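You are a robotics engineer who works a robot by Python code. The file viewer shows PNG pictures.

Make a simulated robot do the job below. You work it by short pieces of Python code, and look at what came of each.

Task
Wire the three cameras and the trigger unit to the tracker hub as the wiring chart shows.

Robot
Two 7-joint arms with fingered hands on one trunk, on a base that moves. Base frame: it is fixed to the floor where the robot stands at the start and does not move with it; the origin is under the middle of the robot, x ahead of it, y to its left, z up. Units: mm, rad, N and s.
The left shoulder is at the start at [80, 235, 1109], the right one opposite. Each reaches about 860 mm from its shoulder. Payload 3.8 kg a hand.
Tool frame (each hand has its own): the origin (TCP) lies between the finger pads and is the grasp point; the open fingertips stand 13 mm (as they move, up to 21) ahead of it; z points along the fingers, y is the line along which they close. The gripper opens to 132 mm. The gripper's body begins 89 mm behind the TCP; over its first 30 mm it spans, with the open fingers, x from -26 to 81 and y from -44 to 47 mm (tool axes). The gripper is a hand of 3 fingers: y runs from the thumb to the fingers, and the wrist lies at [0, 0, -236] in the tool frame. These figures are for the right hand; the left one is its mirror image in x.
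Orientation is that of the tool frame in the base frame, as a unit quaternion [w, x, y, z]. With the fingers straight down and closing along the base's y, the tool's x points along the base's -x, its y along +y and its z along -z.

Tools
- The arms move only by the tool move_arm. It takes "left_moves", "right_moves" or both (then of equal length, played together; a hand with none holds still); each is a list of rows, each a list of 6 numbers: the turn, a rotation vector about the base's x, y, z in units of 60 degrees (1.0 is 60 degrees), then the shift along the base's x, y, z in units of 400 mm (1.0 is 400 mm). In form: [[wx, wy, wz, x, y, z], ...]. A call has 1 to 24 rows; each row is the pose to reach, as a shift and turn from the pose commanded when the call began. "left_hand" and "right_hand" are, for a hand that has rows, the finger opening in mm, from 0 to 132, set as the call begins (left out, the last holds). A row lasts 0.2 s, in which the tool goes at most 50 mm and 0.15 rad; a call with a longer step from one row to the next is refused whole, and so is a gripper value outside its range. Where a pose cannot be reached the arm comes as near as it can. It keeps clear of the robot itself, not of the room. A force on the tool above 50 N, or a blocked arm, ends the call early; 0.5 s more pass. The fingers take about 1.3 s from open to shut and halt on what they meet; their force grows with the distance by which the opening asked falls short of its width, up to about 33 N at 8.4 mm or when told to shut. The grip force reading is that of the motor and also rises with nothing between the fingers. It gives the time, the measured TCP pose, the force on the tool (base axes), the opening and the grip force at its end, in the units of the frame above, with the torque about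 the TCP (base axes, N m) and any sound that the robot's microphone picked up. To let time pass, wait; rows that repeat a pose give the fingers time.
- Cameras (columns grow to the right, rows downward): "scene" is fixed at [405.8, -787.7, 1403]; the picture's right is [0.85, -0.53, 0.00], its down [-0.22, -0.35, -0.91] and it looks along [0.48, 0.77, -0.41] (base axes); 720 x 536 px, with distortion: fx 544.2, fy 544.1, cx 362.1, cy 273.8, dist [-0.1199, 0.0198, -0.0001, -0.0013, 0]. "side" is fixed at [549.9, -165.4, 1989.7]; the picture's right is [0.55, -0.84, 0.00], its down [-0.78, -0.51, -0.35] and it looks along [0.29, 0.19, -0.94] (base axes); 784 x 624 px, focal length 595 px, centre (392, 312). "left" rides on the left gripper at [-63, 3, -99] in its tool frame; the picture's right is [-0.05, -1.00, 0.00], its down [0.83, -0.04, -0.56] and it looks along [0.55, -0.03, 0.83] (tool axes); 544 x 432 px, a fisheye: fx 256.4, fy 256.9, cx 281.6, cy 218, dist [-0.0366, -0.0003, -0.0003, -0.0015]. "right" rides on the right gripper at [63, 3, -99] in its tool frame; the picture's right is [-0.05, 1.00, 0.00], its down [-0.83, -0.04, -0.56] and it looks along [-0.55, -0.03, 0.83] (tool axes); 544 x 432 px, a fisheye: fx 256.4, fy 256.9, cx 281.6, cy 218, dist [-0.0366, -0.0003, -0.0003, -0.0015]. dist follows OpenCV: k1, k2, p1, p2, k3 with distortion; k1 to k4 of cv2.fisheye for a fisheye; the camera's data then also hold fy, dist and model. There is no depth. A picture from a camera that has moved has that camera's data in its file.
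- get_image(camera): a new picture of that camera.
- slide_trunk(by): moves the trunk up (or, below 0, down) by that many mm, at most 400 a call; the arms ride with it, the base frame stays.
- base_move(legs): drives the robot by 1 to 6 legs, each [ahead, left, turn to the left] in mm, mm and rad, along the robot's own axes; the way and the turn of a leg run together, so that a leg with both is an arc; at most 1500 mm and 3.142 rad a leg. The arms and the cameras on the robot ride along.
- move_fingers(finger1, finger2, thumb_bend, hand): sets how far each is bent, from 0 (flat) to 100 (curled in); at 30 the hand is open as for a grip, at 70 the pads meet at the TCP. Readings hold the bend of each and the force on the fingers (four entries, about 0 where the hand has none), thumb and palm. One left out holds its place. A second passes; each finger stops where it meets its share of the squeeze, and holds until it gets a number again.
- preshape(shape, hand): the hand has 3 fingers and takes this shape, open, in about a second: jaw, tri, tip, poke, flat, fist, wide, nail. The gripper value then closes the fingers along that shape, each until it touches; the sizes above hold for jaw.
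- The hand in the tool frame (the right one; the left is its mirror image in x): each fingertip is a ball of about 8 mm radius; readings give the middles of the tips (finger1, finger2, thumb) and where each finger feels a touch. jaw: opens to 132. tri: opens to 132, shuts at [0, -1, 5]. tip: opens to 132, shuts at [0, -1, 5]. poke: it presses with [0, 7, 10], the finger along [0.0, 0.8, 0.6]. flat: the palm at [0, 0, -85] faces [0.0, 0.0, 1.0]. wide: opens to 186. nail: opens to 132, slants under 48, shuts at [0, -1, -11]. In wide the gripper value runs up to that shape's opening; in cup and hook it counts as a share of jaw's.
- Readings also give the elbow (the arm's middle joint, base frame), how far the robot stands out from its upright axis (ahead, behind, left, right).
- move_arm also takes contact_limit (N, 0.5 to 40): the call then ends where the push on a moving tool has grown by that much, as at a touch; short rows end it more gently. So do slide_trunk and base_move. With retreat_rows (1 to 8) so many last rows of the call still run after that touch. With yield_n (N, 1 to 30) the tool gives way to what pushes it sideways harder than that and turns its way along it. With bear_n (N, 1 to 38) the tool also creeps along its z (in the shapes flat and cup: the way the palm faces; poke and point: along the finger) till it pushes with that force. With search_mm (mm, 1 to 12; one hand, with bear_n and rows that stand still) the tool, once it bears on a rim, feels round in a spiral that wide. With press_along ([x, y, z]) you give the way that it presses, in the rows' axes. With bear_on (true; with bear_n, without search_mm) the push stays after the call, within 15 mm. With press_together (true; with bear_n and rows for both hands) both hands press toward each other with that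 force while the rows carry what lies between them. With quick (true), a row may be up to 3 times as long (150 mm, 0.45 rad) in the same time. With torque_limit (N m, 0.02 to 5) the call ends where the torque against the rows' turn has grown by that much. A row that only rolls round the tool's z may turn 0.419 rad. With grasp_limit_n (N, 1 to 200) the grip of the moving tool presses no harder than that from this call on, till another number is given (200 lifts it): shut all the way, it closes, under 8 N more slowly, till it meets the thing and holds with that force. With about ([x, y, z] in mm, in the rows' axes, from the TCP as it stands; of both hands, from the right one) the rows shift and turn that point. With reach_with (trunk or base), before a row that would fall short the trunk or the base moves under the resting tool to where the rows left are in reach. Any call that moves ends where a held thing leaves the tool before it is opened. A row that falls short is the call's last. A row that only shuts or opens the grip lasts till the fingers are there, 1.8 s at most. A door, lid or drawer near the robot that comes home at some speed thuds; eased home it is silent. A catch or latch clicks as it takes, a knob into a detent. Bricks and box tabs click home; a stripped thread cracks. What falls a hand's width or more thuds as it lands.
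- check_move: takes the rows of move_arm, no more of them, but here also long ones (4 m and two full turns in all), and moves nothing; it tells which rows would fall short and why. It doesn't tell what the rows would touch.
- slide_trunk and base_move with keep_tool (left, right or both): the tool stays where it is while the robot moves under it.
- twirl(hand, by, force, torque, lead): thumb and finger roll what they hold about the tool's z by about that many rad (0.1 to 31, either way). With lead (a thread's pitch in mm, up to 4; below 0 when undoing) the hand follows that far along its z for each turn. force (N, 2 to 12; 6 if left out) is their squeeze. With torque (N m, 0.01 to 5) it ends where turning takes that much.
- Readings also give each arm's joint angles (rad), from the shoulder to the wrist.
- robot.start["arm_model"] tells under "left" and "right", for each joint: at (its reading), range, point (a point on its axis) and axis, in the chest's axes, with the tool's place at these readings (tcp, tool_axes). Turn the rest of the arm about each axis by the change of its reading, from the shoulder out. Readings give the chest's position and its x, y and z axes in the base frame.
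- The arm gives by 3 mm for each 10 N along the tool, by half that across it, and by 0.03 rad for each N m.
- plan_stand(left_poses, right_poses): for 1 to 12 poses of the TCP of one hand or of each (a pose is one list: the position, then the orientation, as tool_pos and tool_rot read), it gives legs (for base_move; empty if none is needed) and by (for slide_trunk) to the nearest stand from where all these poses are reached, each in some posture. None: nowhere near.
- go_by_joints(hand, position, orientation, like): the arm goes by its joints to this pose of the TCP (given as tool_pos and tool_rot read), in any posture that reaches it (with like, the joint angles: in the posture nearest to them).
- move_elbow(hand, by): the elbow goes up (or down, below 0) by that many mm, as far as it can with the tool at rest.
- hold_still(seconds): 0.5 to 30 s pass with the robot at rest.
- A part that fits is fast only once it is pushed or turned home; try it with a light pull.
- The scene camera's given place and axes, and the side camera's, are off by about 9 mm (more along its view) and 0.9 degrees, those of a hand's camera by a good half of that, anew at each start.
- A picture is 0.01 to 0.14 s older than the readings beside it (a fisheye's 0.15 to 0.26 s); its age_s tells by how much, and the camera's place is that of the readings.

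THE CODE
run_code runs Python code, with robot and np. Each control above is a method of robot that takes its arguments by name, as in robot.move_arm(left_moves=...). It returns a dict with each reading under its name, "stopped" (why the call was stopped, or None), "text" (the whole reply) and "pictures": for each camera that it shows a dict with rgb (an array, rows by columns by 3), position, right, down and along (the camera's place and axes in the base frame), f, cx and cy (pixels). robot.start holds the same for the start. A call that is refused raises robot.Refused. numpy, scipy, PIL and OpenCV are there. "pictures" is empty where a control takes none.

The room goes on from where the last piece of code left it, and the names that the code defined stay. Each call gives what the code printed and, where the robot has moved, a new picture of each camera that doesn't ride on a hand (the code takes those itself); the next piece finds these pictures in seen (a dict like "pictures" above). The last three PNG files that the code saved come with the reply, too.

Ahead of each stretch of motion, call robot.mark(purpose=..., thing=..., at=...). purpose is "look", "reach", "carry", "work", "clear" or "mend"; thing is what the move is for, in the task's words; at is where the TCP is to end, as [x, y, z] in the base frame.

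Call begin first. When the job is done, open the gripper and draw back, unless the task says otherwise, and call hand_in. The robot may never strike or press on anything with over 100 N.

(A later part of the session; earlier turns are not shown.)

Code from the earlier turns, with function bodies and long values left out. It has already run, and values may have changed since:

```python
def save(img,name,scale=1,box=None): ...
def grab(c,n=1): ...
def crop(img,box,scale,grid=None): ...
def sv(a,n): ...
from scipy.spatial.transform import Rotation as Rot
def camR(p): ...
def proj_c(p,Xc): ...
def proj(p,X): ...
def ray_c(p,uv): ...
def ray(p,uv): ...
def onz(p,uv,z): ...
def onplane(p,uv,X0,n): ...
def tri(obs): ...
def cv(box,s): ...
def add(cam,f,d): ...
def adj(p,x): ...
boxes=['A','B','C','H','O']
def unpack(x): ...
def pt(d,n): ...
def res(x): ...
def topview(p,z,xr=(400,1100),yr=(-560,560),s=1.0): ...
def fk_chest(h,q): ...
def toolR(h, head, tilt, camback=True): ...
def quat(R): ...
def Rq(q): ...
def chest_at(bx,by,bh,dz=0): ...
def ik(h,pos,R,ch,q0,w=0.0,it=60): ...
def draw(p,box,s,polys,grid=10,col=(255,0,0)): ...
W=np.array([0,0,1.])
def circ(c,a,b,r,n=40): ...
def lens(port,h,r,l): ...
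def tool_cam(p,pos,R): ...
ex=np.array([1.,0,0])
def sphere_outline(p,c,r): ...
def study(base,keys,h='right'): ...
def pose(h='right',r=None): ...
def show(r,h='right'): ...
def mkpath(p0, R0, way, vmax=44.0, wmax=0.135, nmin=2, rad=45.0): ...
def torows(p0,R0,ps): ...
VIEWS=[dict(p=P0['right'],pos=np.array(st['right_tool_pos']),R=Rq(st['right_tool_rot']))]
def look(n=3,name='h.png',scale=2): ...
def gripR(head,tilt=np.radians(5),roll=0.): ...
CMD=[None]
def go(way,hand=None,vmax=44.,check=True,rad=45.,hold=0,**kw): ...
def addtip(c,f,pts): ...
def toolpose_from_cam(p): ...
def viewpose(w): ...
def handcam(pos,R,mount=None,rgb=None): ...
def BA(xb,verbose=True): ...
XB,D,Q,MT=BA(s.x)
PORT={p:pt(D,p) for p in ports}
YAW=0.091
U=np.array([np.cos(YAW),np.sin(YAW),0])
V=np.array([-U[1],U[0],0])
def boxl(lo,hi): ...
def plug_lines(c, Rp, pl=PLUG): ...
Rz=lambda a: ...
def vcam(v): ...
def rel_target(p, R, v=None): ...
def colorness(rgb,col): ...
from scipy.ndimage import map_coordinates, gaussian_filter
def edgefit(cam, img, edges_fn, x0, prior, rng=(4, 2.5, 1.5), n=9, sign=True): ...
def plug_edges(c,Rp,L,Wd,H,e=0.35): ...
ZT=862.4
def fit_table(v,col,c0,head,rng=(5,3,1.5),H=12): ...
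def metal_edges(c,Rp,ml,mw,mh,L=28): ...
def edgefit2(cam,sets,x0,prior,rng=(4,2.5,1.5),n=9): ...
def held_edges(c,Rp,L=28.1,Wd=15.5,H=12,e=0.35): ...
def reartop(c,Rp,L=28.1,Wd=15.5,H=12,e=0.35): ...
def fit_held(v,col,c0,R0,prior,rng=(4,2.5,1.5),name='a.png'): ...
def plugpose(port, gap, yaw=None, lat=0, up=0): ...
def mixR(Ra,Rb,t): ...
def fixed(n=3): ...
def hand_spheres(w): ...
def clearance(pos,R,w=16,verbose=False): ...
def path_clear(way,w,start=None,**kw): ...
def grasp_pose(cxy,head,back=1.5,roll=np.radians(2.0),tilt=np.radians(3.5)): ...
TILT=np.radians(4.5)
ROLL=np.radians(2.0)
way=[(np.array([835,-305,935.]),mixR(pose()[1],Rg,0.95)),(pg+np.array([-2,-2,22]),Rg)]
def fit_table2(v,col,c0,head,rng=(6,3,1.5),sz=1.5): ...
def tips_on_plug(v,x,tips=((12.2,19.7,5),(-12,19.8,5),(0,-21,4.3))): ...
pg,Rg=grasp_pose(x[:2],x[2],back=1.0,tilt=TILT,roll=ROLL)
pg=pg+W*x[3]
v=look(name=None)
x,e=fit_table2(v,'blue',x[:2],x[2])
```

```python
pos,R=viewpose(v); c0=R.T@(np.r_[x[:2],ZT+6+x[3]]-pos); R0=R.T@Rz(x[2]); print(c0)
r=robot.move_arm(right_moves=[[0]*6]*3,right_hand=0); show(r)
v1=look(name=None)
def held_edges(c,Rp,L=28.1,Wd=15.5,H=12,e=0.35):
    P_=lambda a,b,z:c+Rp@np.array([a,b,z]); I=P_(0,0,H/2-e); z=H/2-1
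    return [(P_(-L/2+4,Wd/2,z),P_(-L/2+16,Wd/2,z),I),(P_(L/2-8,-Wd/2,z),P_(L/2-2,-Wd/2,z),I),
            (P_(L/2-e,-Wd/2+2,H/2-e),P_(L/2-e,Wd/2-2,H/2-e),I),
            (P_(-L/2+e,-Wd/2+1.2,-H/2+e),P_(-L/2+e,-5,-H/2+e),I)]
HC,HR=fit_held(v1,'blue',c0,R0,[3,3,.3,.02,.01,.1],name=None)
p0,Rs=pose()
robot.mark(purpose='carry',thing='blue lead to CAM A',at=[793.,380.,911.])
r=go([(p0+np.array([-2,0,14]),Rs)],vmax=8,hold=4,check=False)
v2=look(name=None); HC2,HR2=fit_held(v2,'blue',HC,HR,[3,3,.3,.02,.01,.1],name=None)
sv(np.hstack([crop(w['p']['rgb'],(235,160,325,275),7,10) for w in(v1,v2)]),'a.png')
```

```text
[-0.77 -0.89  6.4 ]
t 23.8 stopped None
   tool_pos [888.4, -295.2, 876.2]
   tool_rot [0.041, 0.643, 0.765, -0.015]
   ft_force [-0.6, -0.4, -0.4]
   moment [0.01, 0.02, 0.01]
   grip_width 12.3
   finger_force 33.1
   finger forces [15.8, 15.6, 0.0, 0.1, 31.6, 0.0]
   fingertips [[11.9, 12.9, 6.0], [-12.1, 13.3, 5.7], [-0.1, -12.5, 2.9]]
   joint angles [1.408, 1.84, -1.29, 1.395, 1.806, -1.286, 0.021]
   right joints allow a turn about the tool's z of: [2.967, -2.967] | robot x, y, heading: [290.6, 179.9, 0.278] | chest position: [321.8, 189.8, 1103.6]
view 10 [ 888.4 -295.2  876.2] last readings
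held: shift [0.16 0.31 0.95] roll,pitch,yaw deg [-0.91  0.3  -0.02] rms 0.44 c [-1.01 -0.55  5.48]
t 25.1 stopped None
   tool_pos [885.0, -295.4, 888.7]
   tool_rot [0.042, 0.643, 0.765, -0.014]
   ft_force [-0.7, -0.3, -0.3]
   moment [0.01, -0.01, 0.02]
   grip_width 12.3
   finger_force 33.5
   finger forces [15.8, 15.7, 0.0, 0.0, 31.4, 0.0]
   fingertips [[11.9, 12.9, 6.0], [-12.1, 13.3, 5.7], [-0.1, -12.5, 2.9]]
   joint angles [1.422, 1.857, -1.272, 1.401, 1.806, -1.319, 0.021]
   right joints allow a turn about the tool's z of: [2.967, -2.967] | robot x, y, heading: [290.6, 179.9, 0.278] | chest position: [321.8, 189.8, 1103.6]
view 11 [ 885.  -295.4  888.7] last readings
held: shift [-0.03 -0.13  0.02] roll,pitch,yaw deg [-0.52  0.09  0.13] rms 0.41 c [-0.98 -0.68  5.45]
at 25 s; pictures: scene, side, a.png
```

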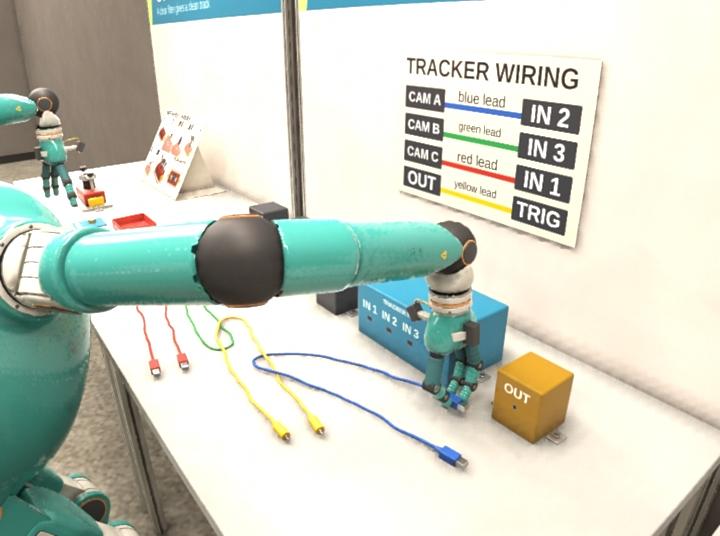

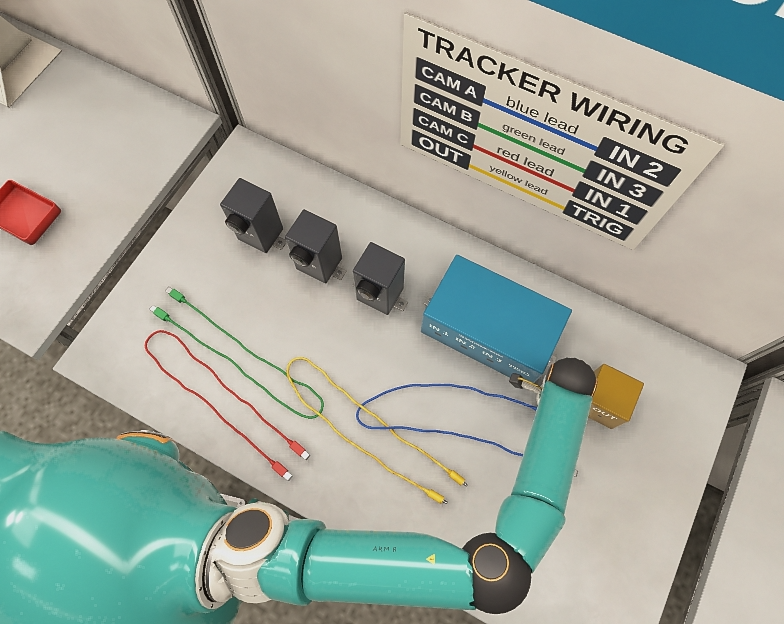

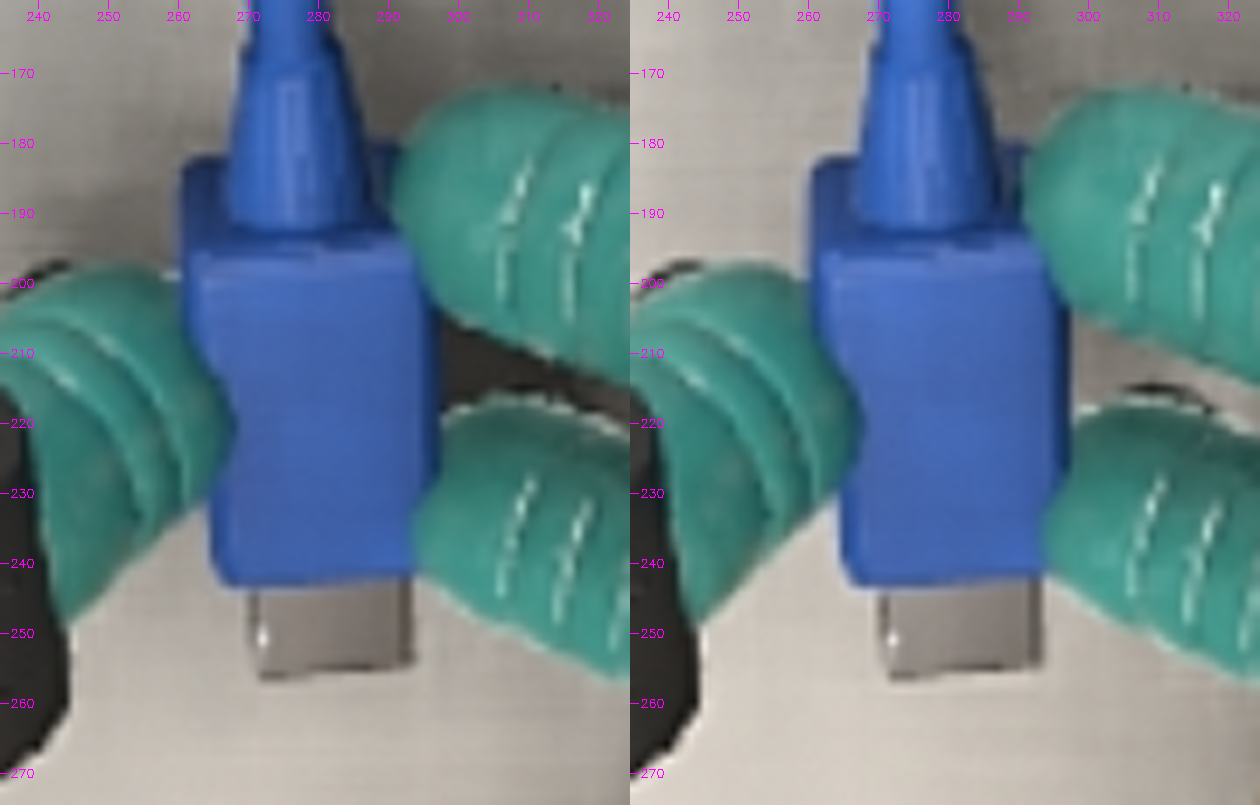

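```python
HC,HR=fit_held(v2,'blue',HC2,HR2,[3,3,.3,.05,.01,.1],name=None); print(HR.round(3).tolist())
pt_,Rt=plugpose(PORT['CA']+W*(-2.0),35); print(pt_)
p0,Rs=CMD[0]
way=[(np.array([850,-298,925.]),mixR(Rs,Rt,0.05)),(np.array([818,-215,945.]),mixR(Rs,Rt,0.45)),(np.array([795,20,950.]),mixR(Rs,Rt,0.9)),(np.array([782,330,928.]),Rt),(pt_,Rt)]
print(path_clear(way,13,rad=60))
r=go(way,vmax=44,rad=60,hold=1)
v=look()
if not r['stopped']: HC2,HR2=fit_held(v,'blue',HC,HR,[3,3,.3,.05,.01,.1])
```

```text
held: shift [-0.05 -0.05  0.05] roll,pitch,yaw deg [-0.62 -0.01  0.02] rms 0.41 c [-0.93 -0.73  5.4 ]
[[-0.996, 0.008, -0.088], [0.002, 0.998, 0.066], [0.088, 0.066, -0.994]]
[799.39 381.22 910.23]
(('H', (np.float64(10.4), [12.0, 40.0, -56.0])), [882.0, -296.0, 894.0])
t 29.7 stopped None
   tool_pos [800.5, 383.6, 908.2]
   tool_rot [0.04, -0.044, 0.998, 0.037]
   ft_force [-0.7, -0.2, -0.7]
   moment [-0.02, -0.04, 0.0]
   grip_width 12.4
   finger_force 32.8
   finger forces [15.2, 15.8, 0.0, 0.0, 31.4, 0.0]
   fingertips [[11.9, 12.9, 6.0], [-12.1, 13.3, 5.7], [-0.1, -12.5, 2.9]]
   joint angles [1.946, 0.503, -1.213, 1.337, 1.489, -1.569, -0.127]
   right joints allow a turn about the tool's z of: [3.142, -2.793] | robot x, y, heading: [290.6, 179.9, 0.278] | chest position: [320.7, 190.4, 1104.6]
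view 12 [800.5 383.6 908.2] last readings
held: shift [ 0.95 -0.01 -1.07] roll,pitch,yaw deg [-1.03 -1.21  0.46] rms 0.48 c [-1.78 -0.81  6.54]
at 32 s; pictures: scene, side, h.png, a.png
```

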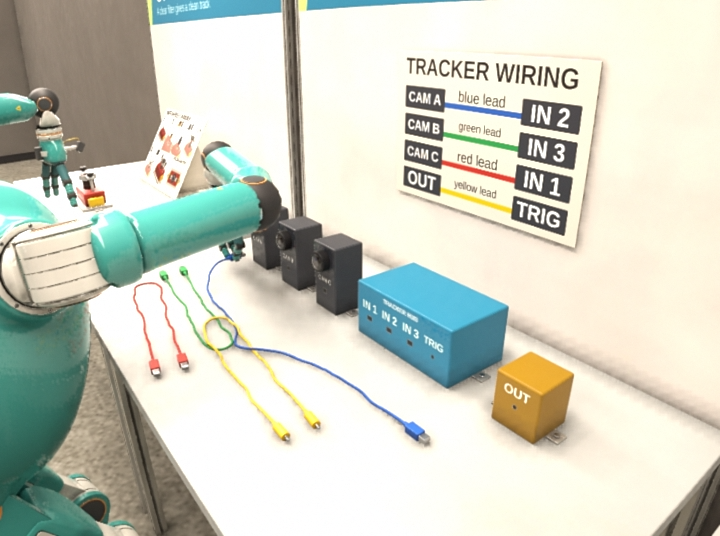

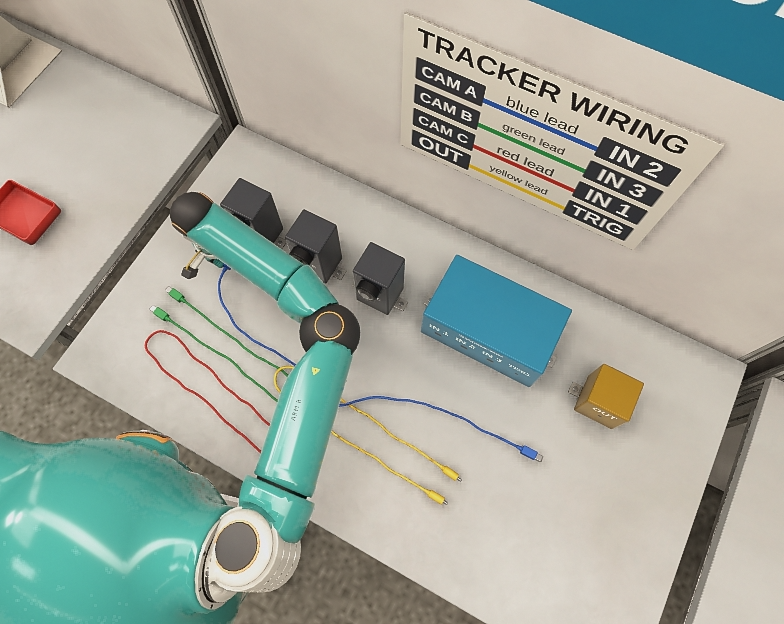

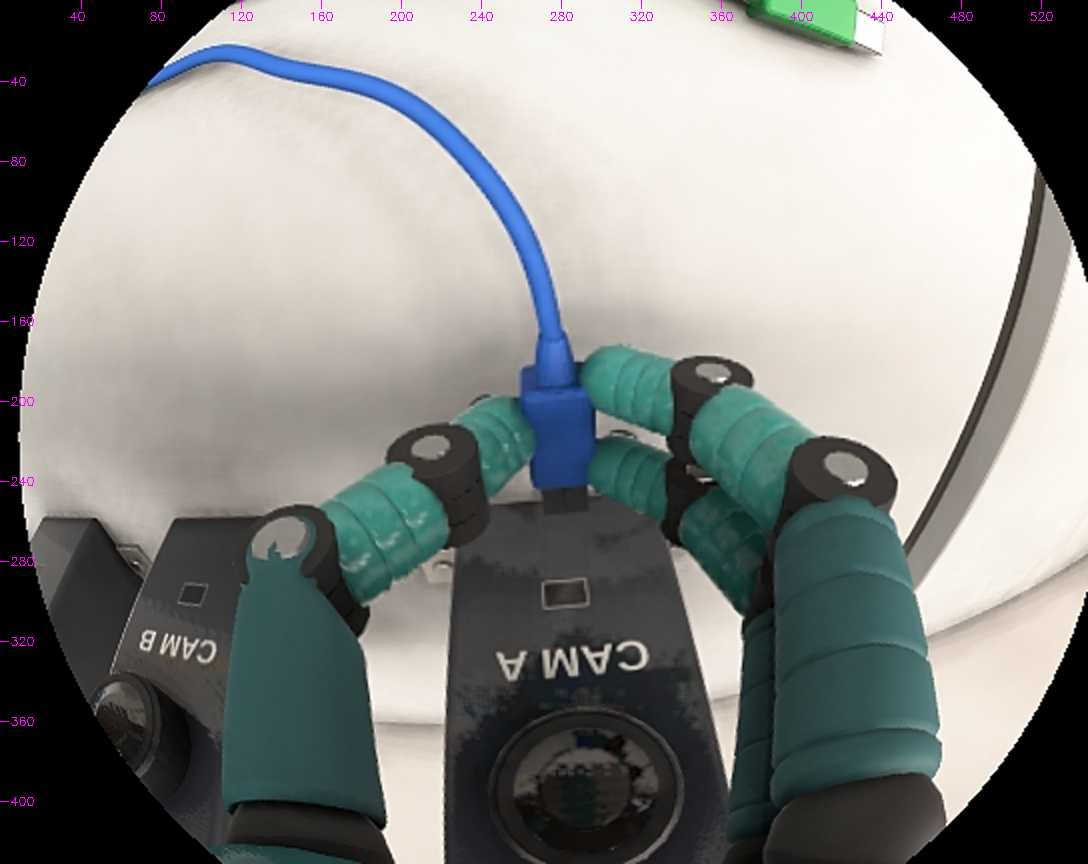

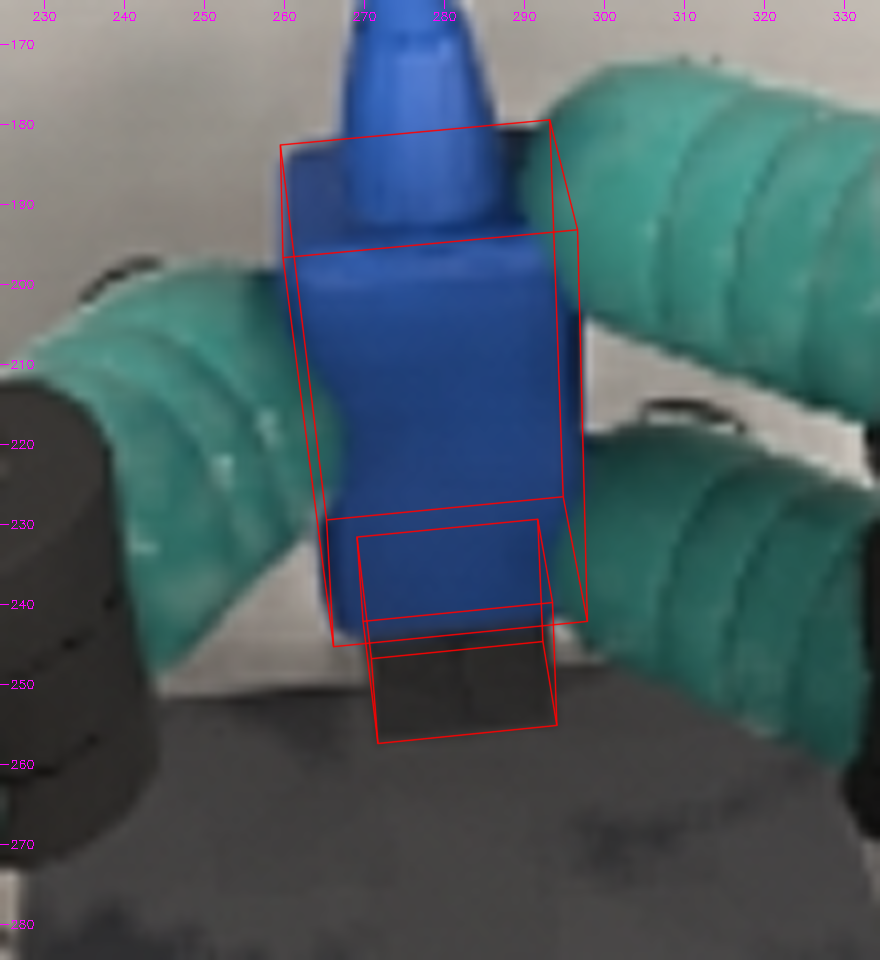

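```python
cc=vcam(v)
def bright(img,g=0.6): return (255*(img/255.)**g).astype(np.uint8)
def port_lines(c,yaw,w=12.3,h=8.6):
    Vv=Rz(yaw)[:,1]; return [np.array([c+Vv*a*w/2+W*b*h/2 for a,b in[(1,1),(1,-1),(-1,-1),(-1,1),(1,1)]])]
def box_lines(b,zt=None):
    d=D[b]; return [np.r_[d[:2],ZT if zt is None else zt]+l@Rz(d[2]).T for l in boxl((0,-d[3]/2,0),(d[4],d[3]/2,d[5]))]
c_=dict(cc,rgb=bright(cc['rgb']))
sv(draw(c_,(210,235,370,432),5,port_lines(PORT['CA']-W*2,YAW)+box_lines('A',863.2)+lens(PORT['CA']-W*2,68,22,19),10),'a.png')
sv(crop(c_['rgb'],(255,235,310,310),14,5),'b.png')
sv(np.hstack([crop(bright(VIEWS[i]['p']['rgb'],.8),(252,172,304,262),8,10) for i in(9,11,12)]),'c.png')
```

```text
at 32 s; pictures: a.png, b.png, c.png
```

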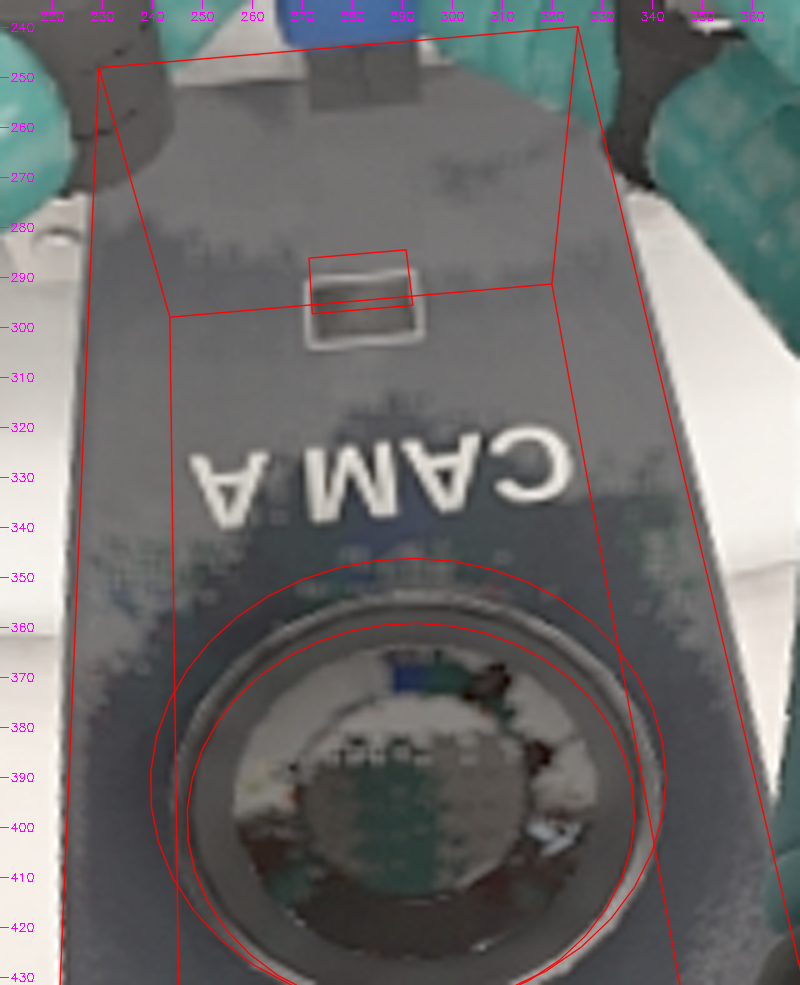

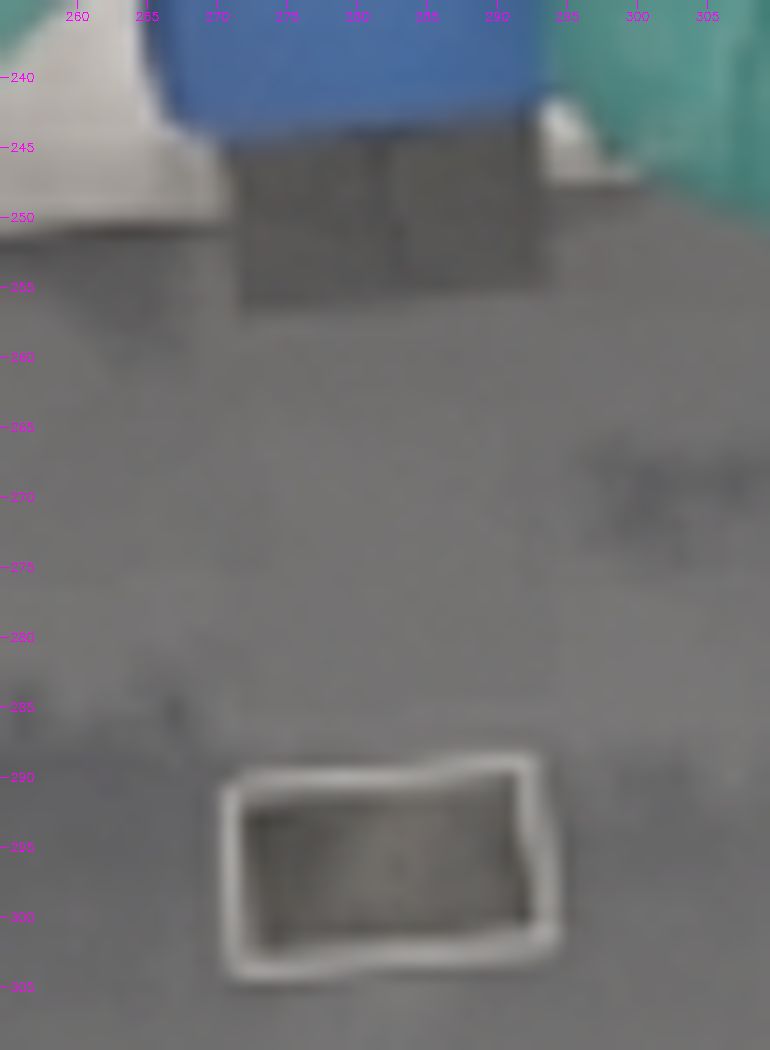

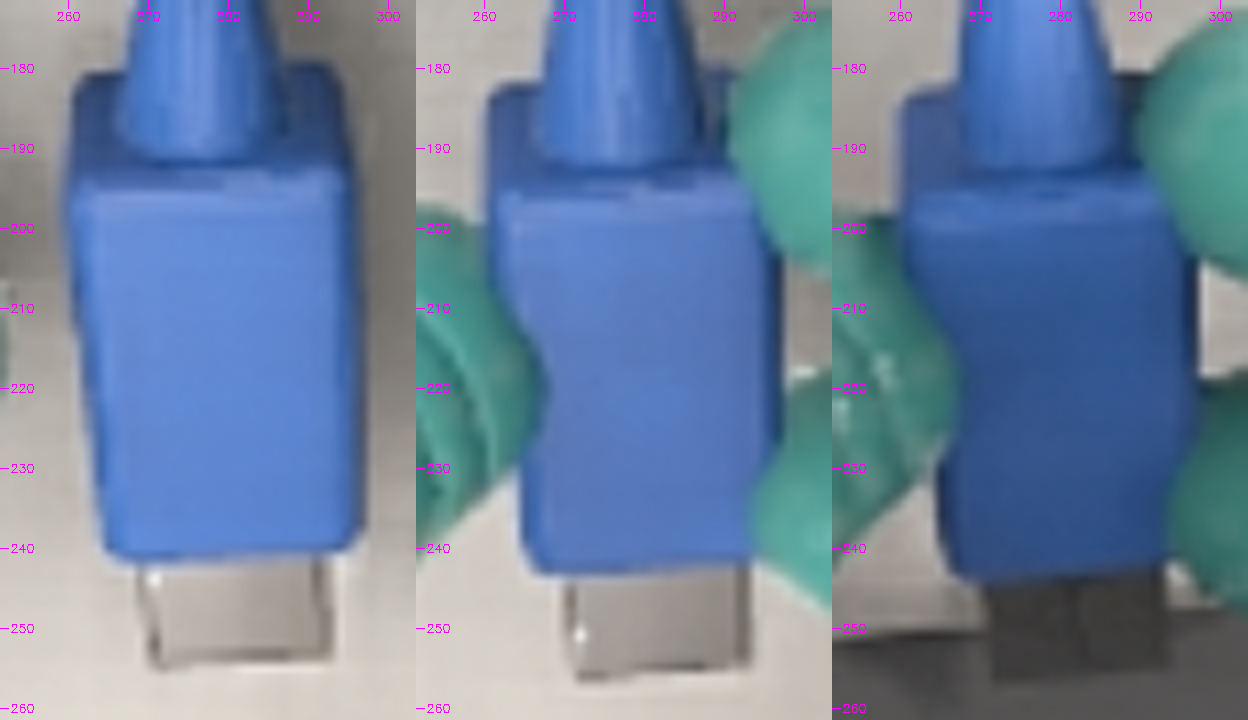

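```python
ZT=863.0
def face_edges(x,hs=((35,100),(35,85)),bot=((-26,-11),)):
    # x: front centre x,y,z(table),yaw,width
    Rb=Rz(x[3]); P_=lambda b,h,a=0:x[:3]+Rb@np.array([a,b,h]); I=P_(0,50); w=x[4]/2
    E=[(P_(-w,hs[0][0],1.2),P_(-w,hs[0][1],1.2),I),(P_(w,hs[1][0],1.2),P_(w,hs[1][1],1.2),I)]
    return E+[(P_(a,.5,.5),P_(b,.5,.5),I) for a,b in bot]
def port_center(v,uv0,hw=(11,7),rng=5):
    # bright frame: fit centre by correlation with a ring template
    g=v['p']['rgb'].astype(np.float32).mean(2); best=[]
    def ring(p):
        cx,cy,a,b,sl,sh=p; t=np.linspace(-.8,.8,9)
        pts=np.r_[np.c_[t*a,-b+0*t],np.c_[t*a,b+0*t],np.c_[-a+0*t,t*b],np.c_[a+0*t,t*b]]
        return map_coordinates(gs,[cy+pts[:,1]+sl*pts[:,0],cx+pts[:,0]+sh*pts[:,1]],order=3,prefilter=False).mean()
    gs=gaussian_filter(g,0.7)
    from scipy.optimize import minimize
    c=max(((uv0[0]+i,uv0[1]+j) for i in np.arange(-rng,rng+.1,.5) for j in np.arange(-rng,rng+.1,.5)),key=lambda c:ring([*c,*hw,-.06,.06]))
    s_=minimize(lambda p:-ring(p*[1,1,1,1,.1,.1]),[*c,*hw,-.6,.6],method='Powell',bounds=[(c[0]-1.5,c[0]+1.5),(c[1]-1.5,c[1]+1.5),(hw[0]-1.5,hw[0]+1.5),(hw[1]-1.5,hw[1]+1.5),(-2,1),(-1,2)])
    return s_.x*[1,1,1,1,.1,.1]
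pc=port_center(v,(282.3,296.3)); print(pc)
cc=vcam(v); g=-colorness(cc['rgb'],'gray')
for wpr in (0.01,0.6,5):
    x,e=edgefit(cc,g,face_edges,np.r_[D['A'][:2],ZT,D['A'][2],71.5],np.array([5,5,1.2,.006,wpr]),rng=(7,3,1.5))
    X=onplane(cc,pc[:2],x[:3],Rz(x[3])[:,0]); print(x.round(3).tolist(),round(e,2),'port',X,(X-x[:3])@Rz(x[3]))
    print('  frame',[np.linalg.norm(onplane(cc,pc[:2]+d,x[:3],Rz(x[3])[:,0])-onplane(cc,pc[:2]-d,x[:3],Rz(x[3])[:,0])).round(2) for d in(np.array([pc[2],0]),np.array([0,pc[3]]))])
pos,R=viewpose(v); print(pos)
for a,b in((HC,HR),(HC2,HR2)): print('tip',pos+R@(a+b[:,0]*26),Rot.from_matrix(R@b).as_euler('ZYX'))
```

```text
[282.06 296.38  11.02   6.6   -0.09   0.08]
[862.062, 386.73, 866.63, 0.095, 71.5] 0.17 port [862.07 386.65 908.89] [-0.   -0.09 42.26]
  frame [np.float64(13.51), np.float64(9.93)]
[862.339, 386.764, 866.344, 0.095, 71.637] 0.17 port [862.35 386.67 908.7 ] [-0.   -0.09 42.36]
  frame [np.float64(13.54), np.float64(9.95)]
[865.475, 387.057, 863.277, 0.095, 73.38] 0.17 port [865.48 386.97 906.59] [ 0.   -0.09 43.31]
  frame [np.float64(13.86), np.float64(10.18)]
[801.19 383.31 908.47]
tip [828.49 385.48 903.05] [0.09 0.   0.01]
tip [829.41 385.78 902.53] [ 0.1  -0.02 -0.01]
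at 32 s; pictures: none, as the robot has not moved
```

```python
HC=(HC+HC2)/2; HR=mixR(HR,HR2,0.5)
PORT['CA']=np.array([864.6,386.9,907.2]); D['A']=np.array([864.6,386.95,0.095,73,68,143.5])
for gap in (7,0,-7.5,-12):
    p,R=plugpose(PORT['CA'],gap,yaw=0.095); print(gap,p,clearance(p,R,13))
p,R=plugpose(PORT['CA'],7,yaw=0.095)
robot.mark(purpose='carry',thing='blue lead to CAM A',at=list(map(float,p)))
r=go([rel_target(p,R)],vmax=10,hold=2)
v=look(name=None); cc=vcam(v); g=-colorness(cc['rgb'],'gray')
pc=port_center(v,proj(cc,PORT['CA'])[0],hw=(12.5,6.5)); print(pc,proj(cc,PORT['CA'])[0])
sv(draw(dict(cc,rgb=bright(cc['rgb'])),(190,170,400,432),4,port_lines(PORT['CA'],.095)+box_lines('A',863.8),20),'a.png')
```

```text
7 [829.91 383.93 913.09] [('Alens', (np.float64(1.3), [-12.0, 37.0, -65.0])), ('A', (np.float64(13.3), [-12.0, 28.0, -15.0]))]
0 [836.88 384.6  913.09] [('Alens', (np.float64(-1.7), [-12.0, 33.0, -75.0])), ('A', (np.float64(6.3), [-12.0, 28.0, -15.0]))]
-7.5 [844.35 385.31 913.09] [('Alens', (np.float64(-1.9), [-12.0, 33.0, -75.0])), ('A', (np.float64(-1.2), [-12.0, 28.0, -15.0]))]
-12 [848.83 385.74 913.09] [('A', (np.float64(-5.7), [-12.0, 28.0, -15.0])), ('Alens', (np.float64(-1.9), [-12.0, 33.0, -75.0]))]
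t 34.2 stopped None
   tool_pos [827.8, 381.8, 915.6]
   tool_rot [0.04, -0.044, 0.997, 0.039]
   ft_force [0.4, -0.7, -1.0]
   moment [0.0, -0.01, 0.02]
   grip_width 12.4
   finger_force 32.5
   finger forces [15.7, 16.0, 0.0, 0.0, 31.7, 0.0]
   fingertips [[11.9, 12.9, 6.0], [-12.1, 13.3, 5.7], [-0.1, -12.5, 2.9]]
   joint angles [1.958, 0.49, -1.204, 1.225, 1.491, -1.573, -0.223]
   right joints allow a turn about the tool's z of: [3.142, -2.618] | robot x, y, heading: [290.6, 179.9, 0.278] | chest position: [320.6, 190.3, 1104.6]
view 13 [827.8 381.8 915.6] last readings
[283.79 260.37  12.13   6.08  -0.1    0.13] [285.27 259.46]
at 37 s; pictures: scene, side, a.png
```

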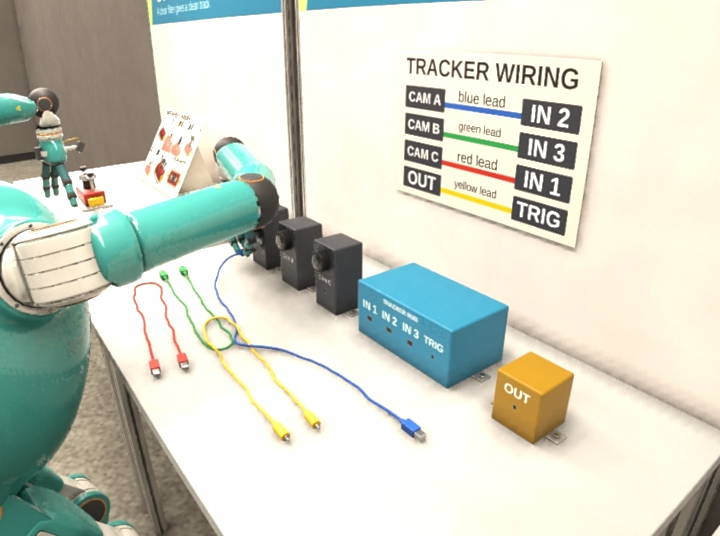

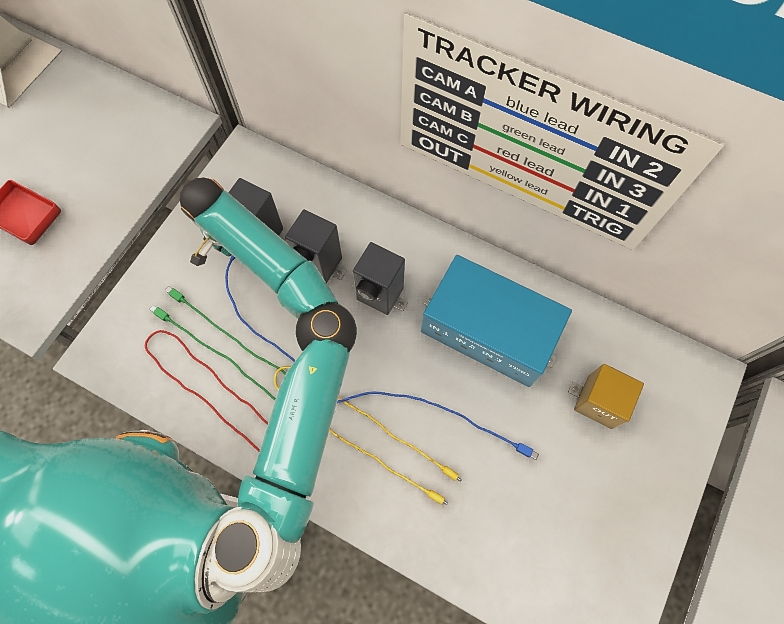

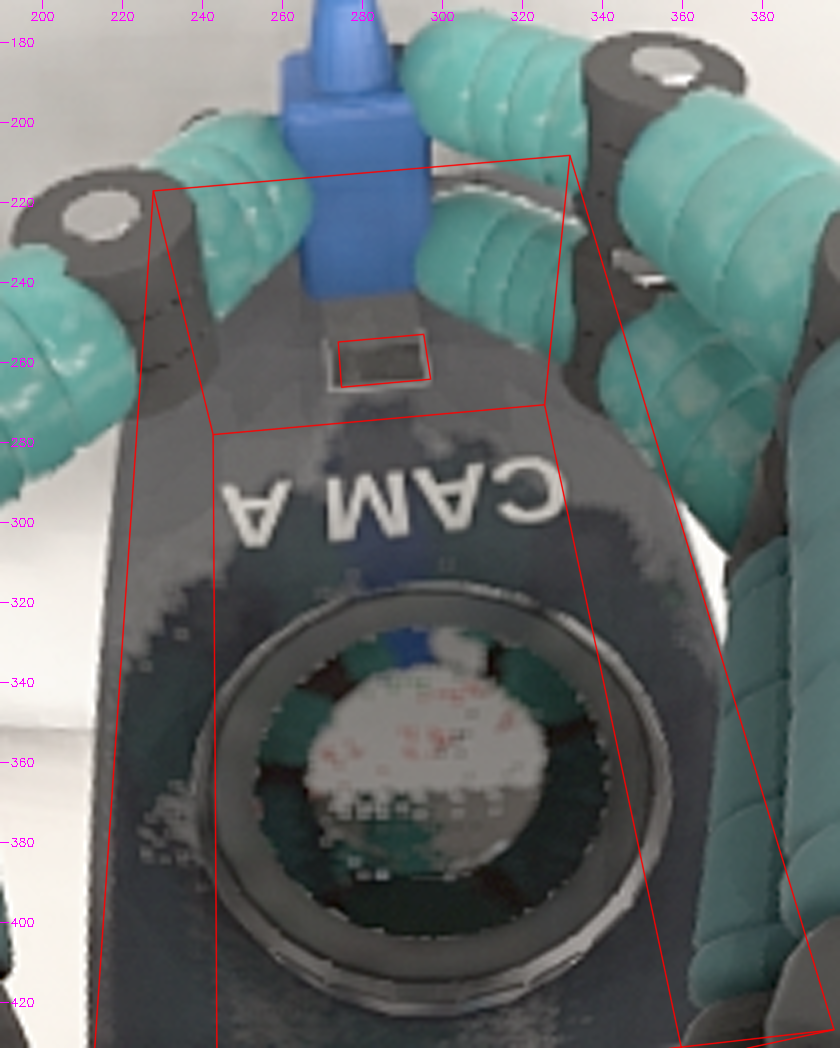

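```python
cc=handcam(p,R,rgb=v['p']['rgb']); print('predicted from command',proj(cc,PORT['CA'])[0],'seen',pc[:2])
g=-colorness(cc['rgb'],'gray')
x,e=edgefit(cc,g,lambda x:face_edges(x,hs=((45,105),(62,76)),bot=()),np.r_[D['A'][:2],863.8,.095,73],np.array([5,5,.01,.004,.01]),rng=(4,2,1.5)); print(x,e)
print('port on this face',onplane(cc,pc[:2],x[:3],Rz(x[3])[:,0]))
c12=vcam(VIEWS[12]); print('tri',tri([(c12,(282.06,296.38)),(cc,pc[:2])]))
# lens rim from both views
f13=cv((190,170),4); f12=cv((210,235),5)
rim13=[f13(*a) for a in[(432,581),(670,790),(192,800),(430,1015)]]; rim12=[f12(*a) for a in[(410,592),(660,790),(172,800)]]
for l in (14,16,18,20):
    o=[]
    for c_,rm in((cc,rim13),(c12,rim12)):
        X=np.array([onplane(c_,a,PORT['CA']-U*l,U)-PORT['CA'] for a in rm]); o.append((np.c_[X@V,X[:,2]].round(1).tolist()))
    print(l,o)
for uv in [(369,330),(366.5,360),(364,385),(362,410)]:
    X=onplane(MT,uv,ex*-12,ex); Xb=p+R@X-PORT['CA']; print('finger inner edge',X,'lat',round(Xb@V,1),'h',round(Xb[2],1),'radial',np.hypot(Xb@V,Xb[2]-68).round(1))
sv(crop(bright(cc['rgb']),(255,225,315,285),14,5),'a.png')
```

```text
predicted from command [282.78 260.89] seen [283.79 260.37]
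[866.71 387.7  863.8    0.1   73.  ] 0.6976696156870106
port on this face [866.7  387.75 904.91]
tri [862.93 387.01 908.33]
14 [[[3.2, 43.1], [22.0, 69.6], [-20.9, 65.5], [-1.6, 87.8]], [[1.9, 44.3], [22.5, 68.8], [-21.6, 65.2]]]
16 [[[3.1, 44.2], [21.5, 70.2], [-20.5, 66.1], [-1.6, 88.0]], [[1.9, 45.0], [22.1, 69.1], [-21.3, 65.6]]]
18 [[[2.9, 45.4], [20.9, 70.7], [-20.1, 66.8], [-1.6, 88.2]], [[1.9, 45.8], [21.7, 69.5], [-20.9, 66.0]]]
20 [[[2.8, 46.5], [20.4, 71.3], [-19.7, 67.4], [-1.7, 88.3]], [[1.8, 46.6], [21.4, 69.8], [-20.6, 66.4]]]
finger inner edge [-12.    29.55 -51.97] lat 25.7 h 60.7 radial 26.7
finger inner edge [-12.    26.54 -63.32] lat 21.8 h 71.8 radial 22.1
finger inner edge [-12.    24.37 -71.99] lat 19.0 h 80.2 radial 22.6
finger inner edge [-12.    22.69 -80.27] lat 16.7 h 88.3 radial 26.3
at 37 s; pictures: a.png
```

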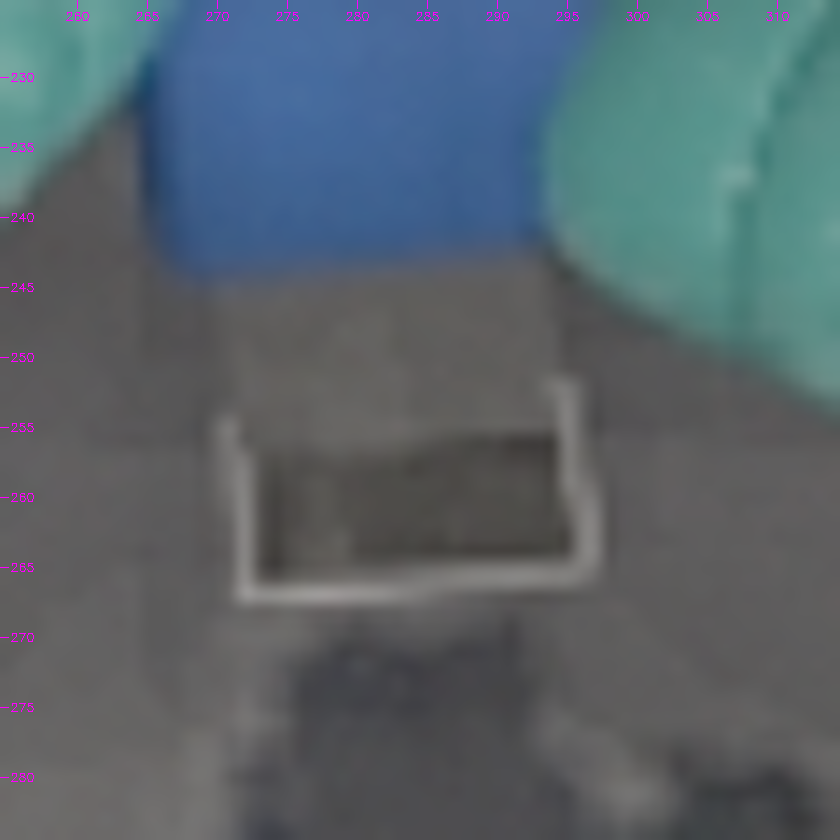

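```python
def turn_about(p,R,c,rv):
    M=Rot.from_rotvec(rv).as_matrix(); return c+M@(p-c),M@R
UA=Rz(.095)[:,0]; VA=Rz(.095)[:,1]
pc_,Rc_=CMD[0]; tip=pc_+Rc_@(HC+HR[:,0]*26)
p1,R1=turn_about(pc_,Rc_,tip,-UA*np.radians(1.0)); p1=p1+VA*0.4+W*0.2
robot.mark(purpose='work',thing='blue lead into CAM A',at=list(map(float,p+UA*15)))
ps=[(p1+UA*d,R1) for d in (2,4,6,7.5,9,10.5,12,13.5,15)]
r=robot.move_arm(right_moves=torows(pc_,Rc_,ps),contact_limit=6); show(r); CMD[0]=None if r['stopped'] else ps[-1]
v=look(name=None); print((viewpose(v)[0]-p)@np.array([UA,VA,W]).T)
sv(crop(bright(v['p']['rgb']),(235,175,335,285),9,10),'a.png')
```

```text
t 39.6 stopped None
   tool_pos [839.4, 383.4, 914.2]
   tool_rot [0.037, -0.044, 0.998, 0.027]
   ft_force [-4.5, -0.9, -1.2]
   moment [-0.01, 0.09, 0.02]
   grip_width 12.5
   finger_force 33.3
   finger forces [16.1, 15.1, 0.1, 0.0, 31.1, 0.0]
   fingertips [[11.9, 12.5, 3.4], [-12.1, 13.3, 5.7], [-0.5, -13.8, 4.3]]
   joint angles [1.97, 0.457, -1.208, 1.127, 1.492, -1.585, -0.29]
   right joints allow a turn about the tool's z of: [3.316, -2.618] | robot x, y, heading: [290.6, 179.8, 0.278] | chest position: [320.2, 190.3, 1104.6]
view 14 [839.4 383.4 914.2] last readings
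[10.65 -1.45  1.38]
at 40 s; pictures: scene, side, a.png
```

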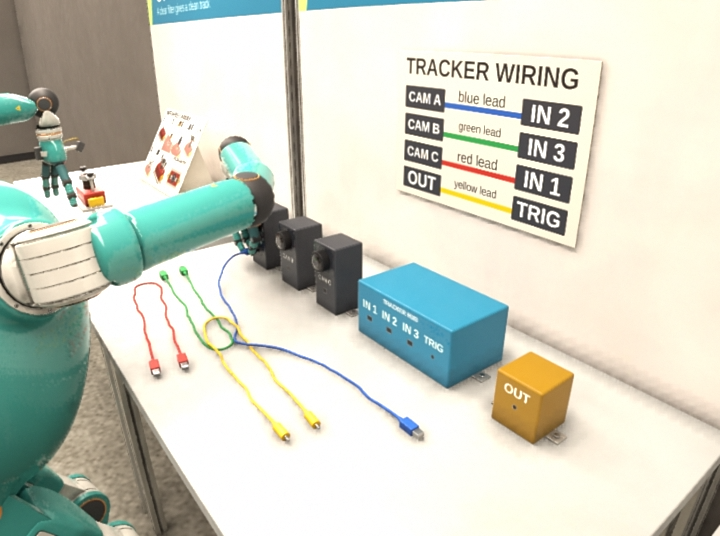

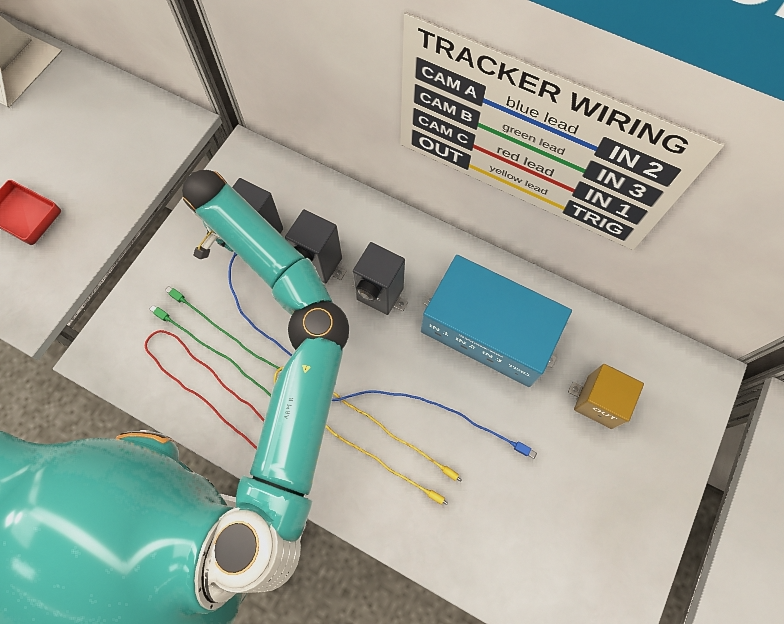

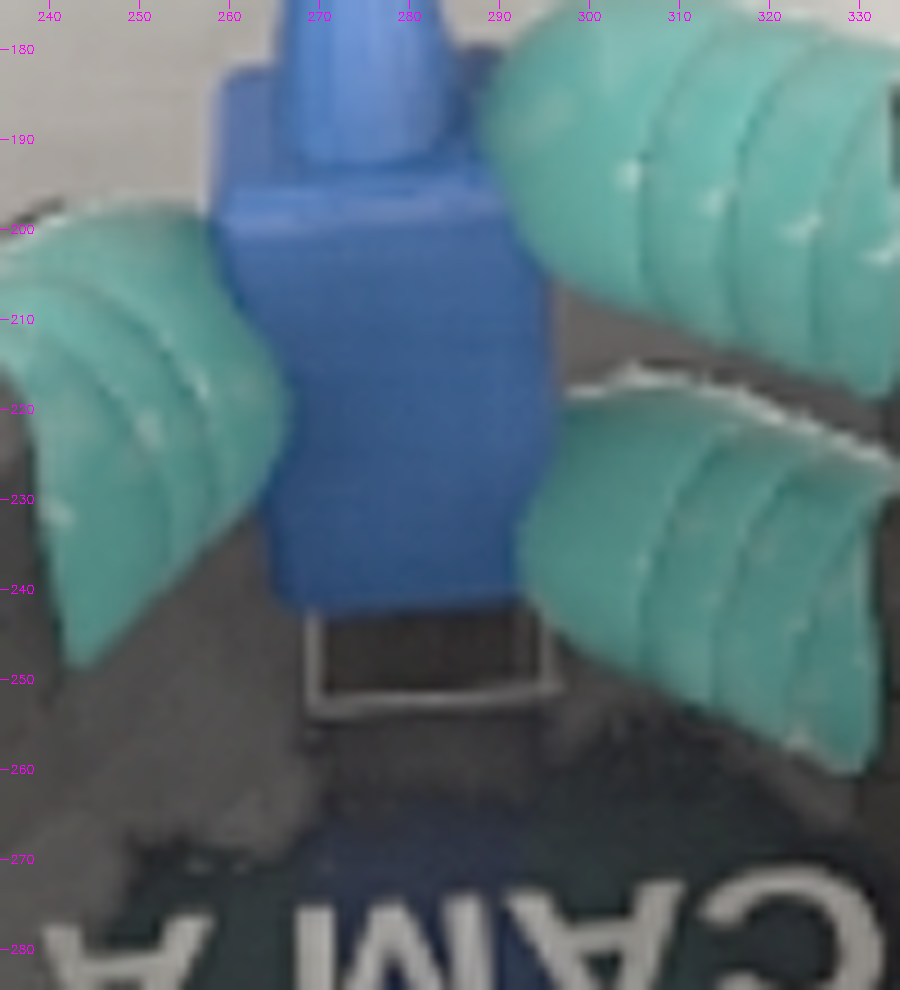

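```python
print([l for l in r['text'].split('\n') if 'touch' in l or 'feel' in l], [k for k in r.keys()])
pc_,Rc_=CMD[0]
ps=[(pc_+UA*d-W*0.3,Rc_) for d in (1,2,3,4,5,6)]
r=robot.move_arm(right_moves=torows(pc_,Rc_,ps),contact_limit=10); show(r); CMD[0]=None if r['stopped'] else ps[-1]
v=look(name=None); print((viewpose(v)[0]-p)@np.array([UA,VA,W]).T)
sv(crop(bright(v['p']['rgb']),(235,175,335,285),9,10),'a.png')
sv(crop(bright(v['p']['rgb']),(0,0,544,432),2,40),'h.png')
```

```text
['right_touch: [[10.8, 6.6, 4.0], [-12.2, 8.7, 5.3], [0.2, -9.4, 3.9]]'] ['stopped', 'text', 'time', 'left_tool_pos', 'left_tool_rot', 'left_ft_force', 'left_moment', 'left_grip_width', 'left_finger_force', 'left_shape', 'left_bend', 'left_finger forces', 'left_fingertips', 'left_joint angles', 'left_elbow', 'right_tool_pos', 'right_tool_rot', 'right_ft_force', 'right_moment', 'right_grip_width', 'right_finger_force', 'right_shape', 'right_bend', 'right_finger forces', 'right_fingertips', 'right_touch', 'right_joint angles', 'right_elbow', "right joints allow a turn about the tool's z of", 'trunk travel left (down, up)', 'robot x, y, heading', 'stands out', 'chest position', 'chest axes', 'pictures']
t 41.0 stopped None
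   tool_pos [843.7, 384.1, 913.8]
   tool_rot [0.036, -0.045, 0.998, 0.028]
   ft_force [-9.8, -1.1, -1.8]
   moment [-0.04, 0.1, 0.03]
   grip_width 12.5
   finger_force 32.9
   finger forces [16.0, 15.2, 0.1, 0.0, 31.4, 0.1]
   fingertips [[11.9, 12.5, 3.4], [-12.1, 13.3, 5.7], [-0.5, -13.8, 4.3]]
   joint angles [1.972, 0.449, -1.208, 1.098, 1.494, -1.587, -0.311]
   right joints allow a turn about the tool's z of: [3.316, -2.618] | robot x, y, heading: [290.6, 179.8, 0.278] | chest position: [320.0, 190.5, 1105.0]
view 15 [843.7 384.1 913.8] last readings
[15.22 -0.95  0.36]
at 44 s; pictures: scene, side, a.png, h.png
```

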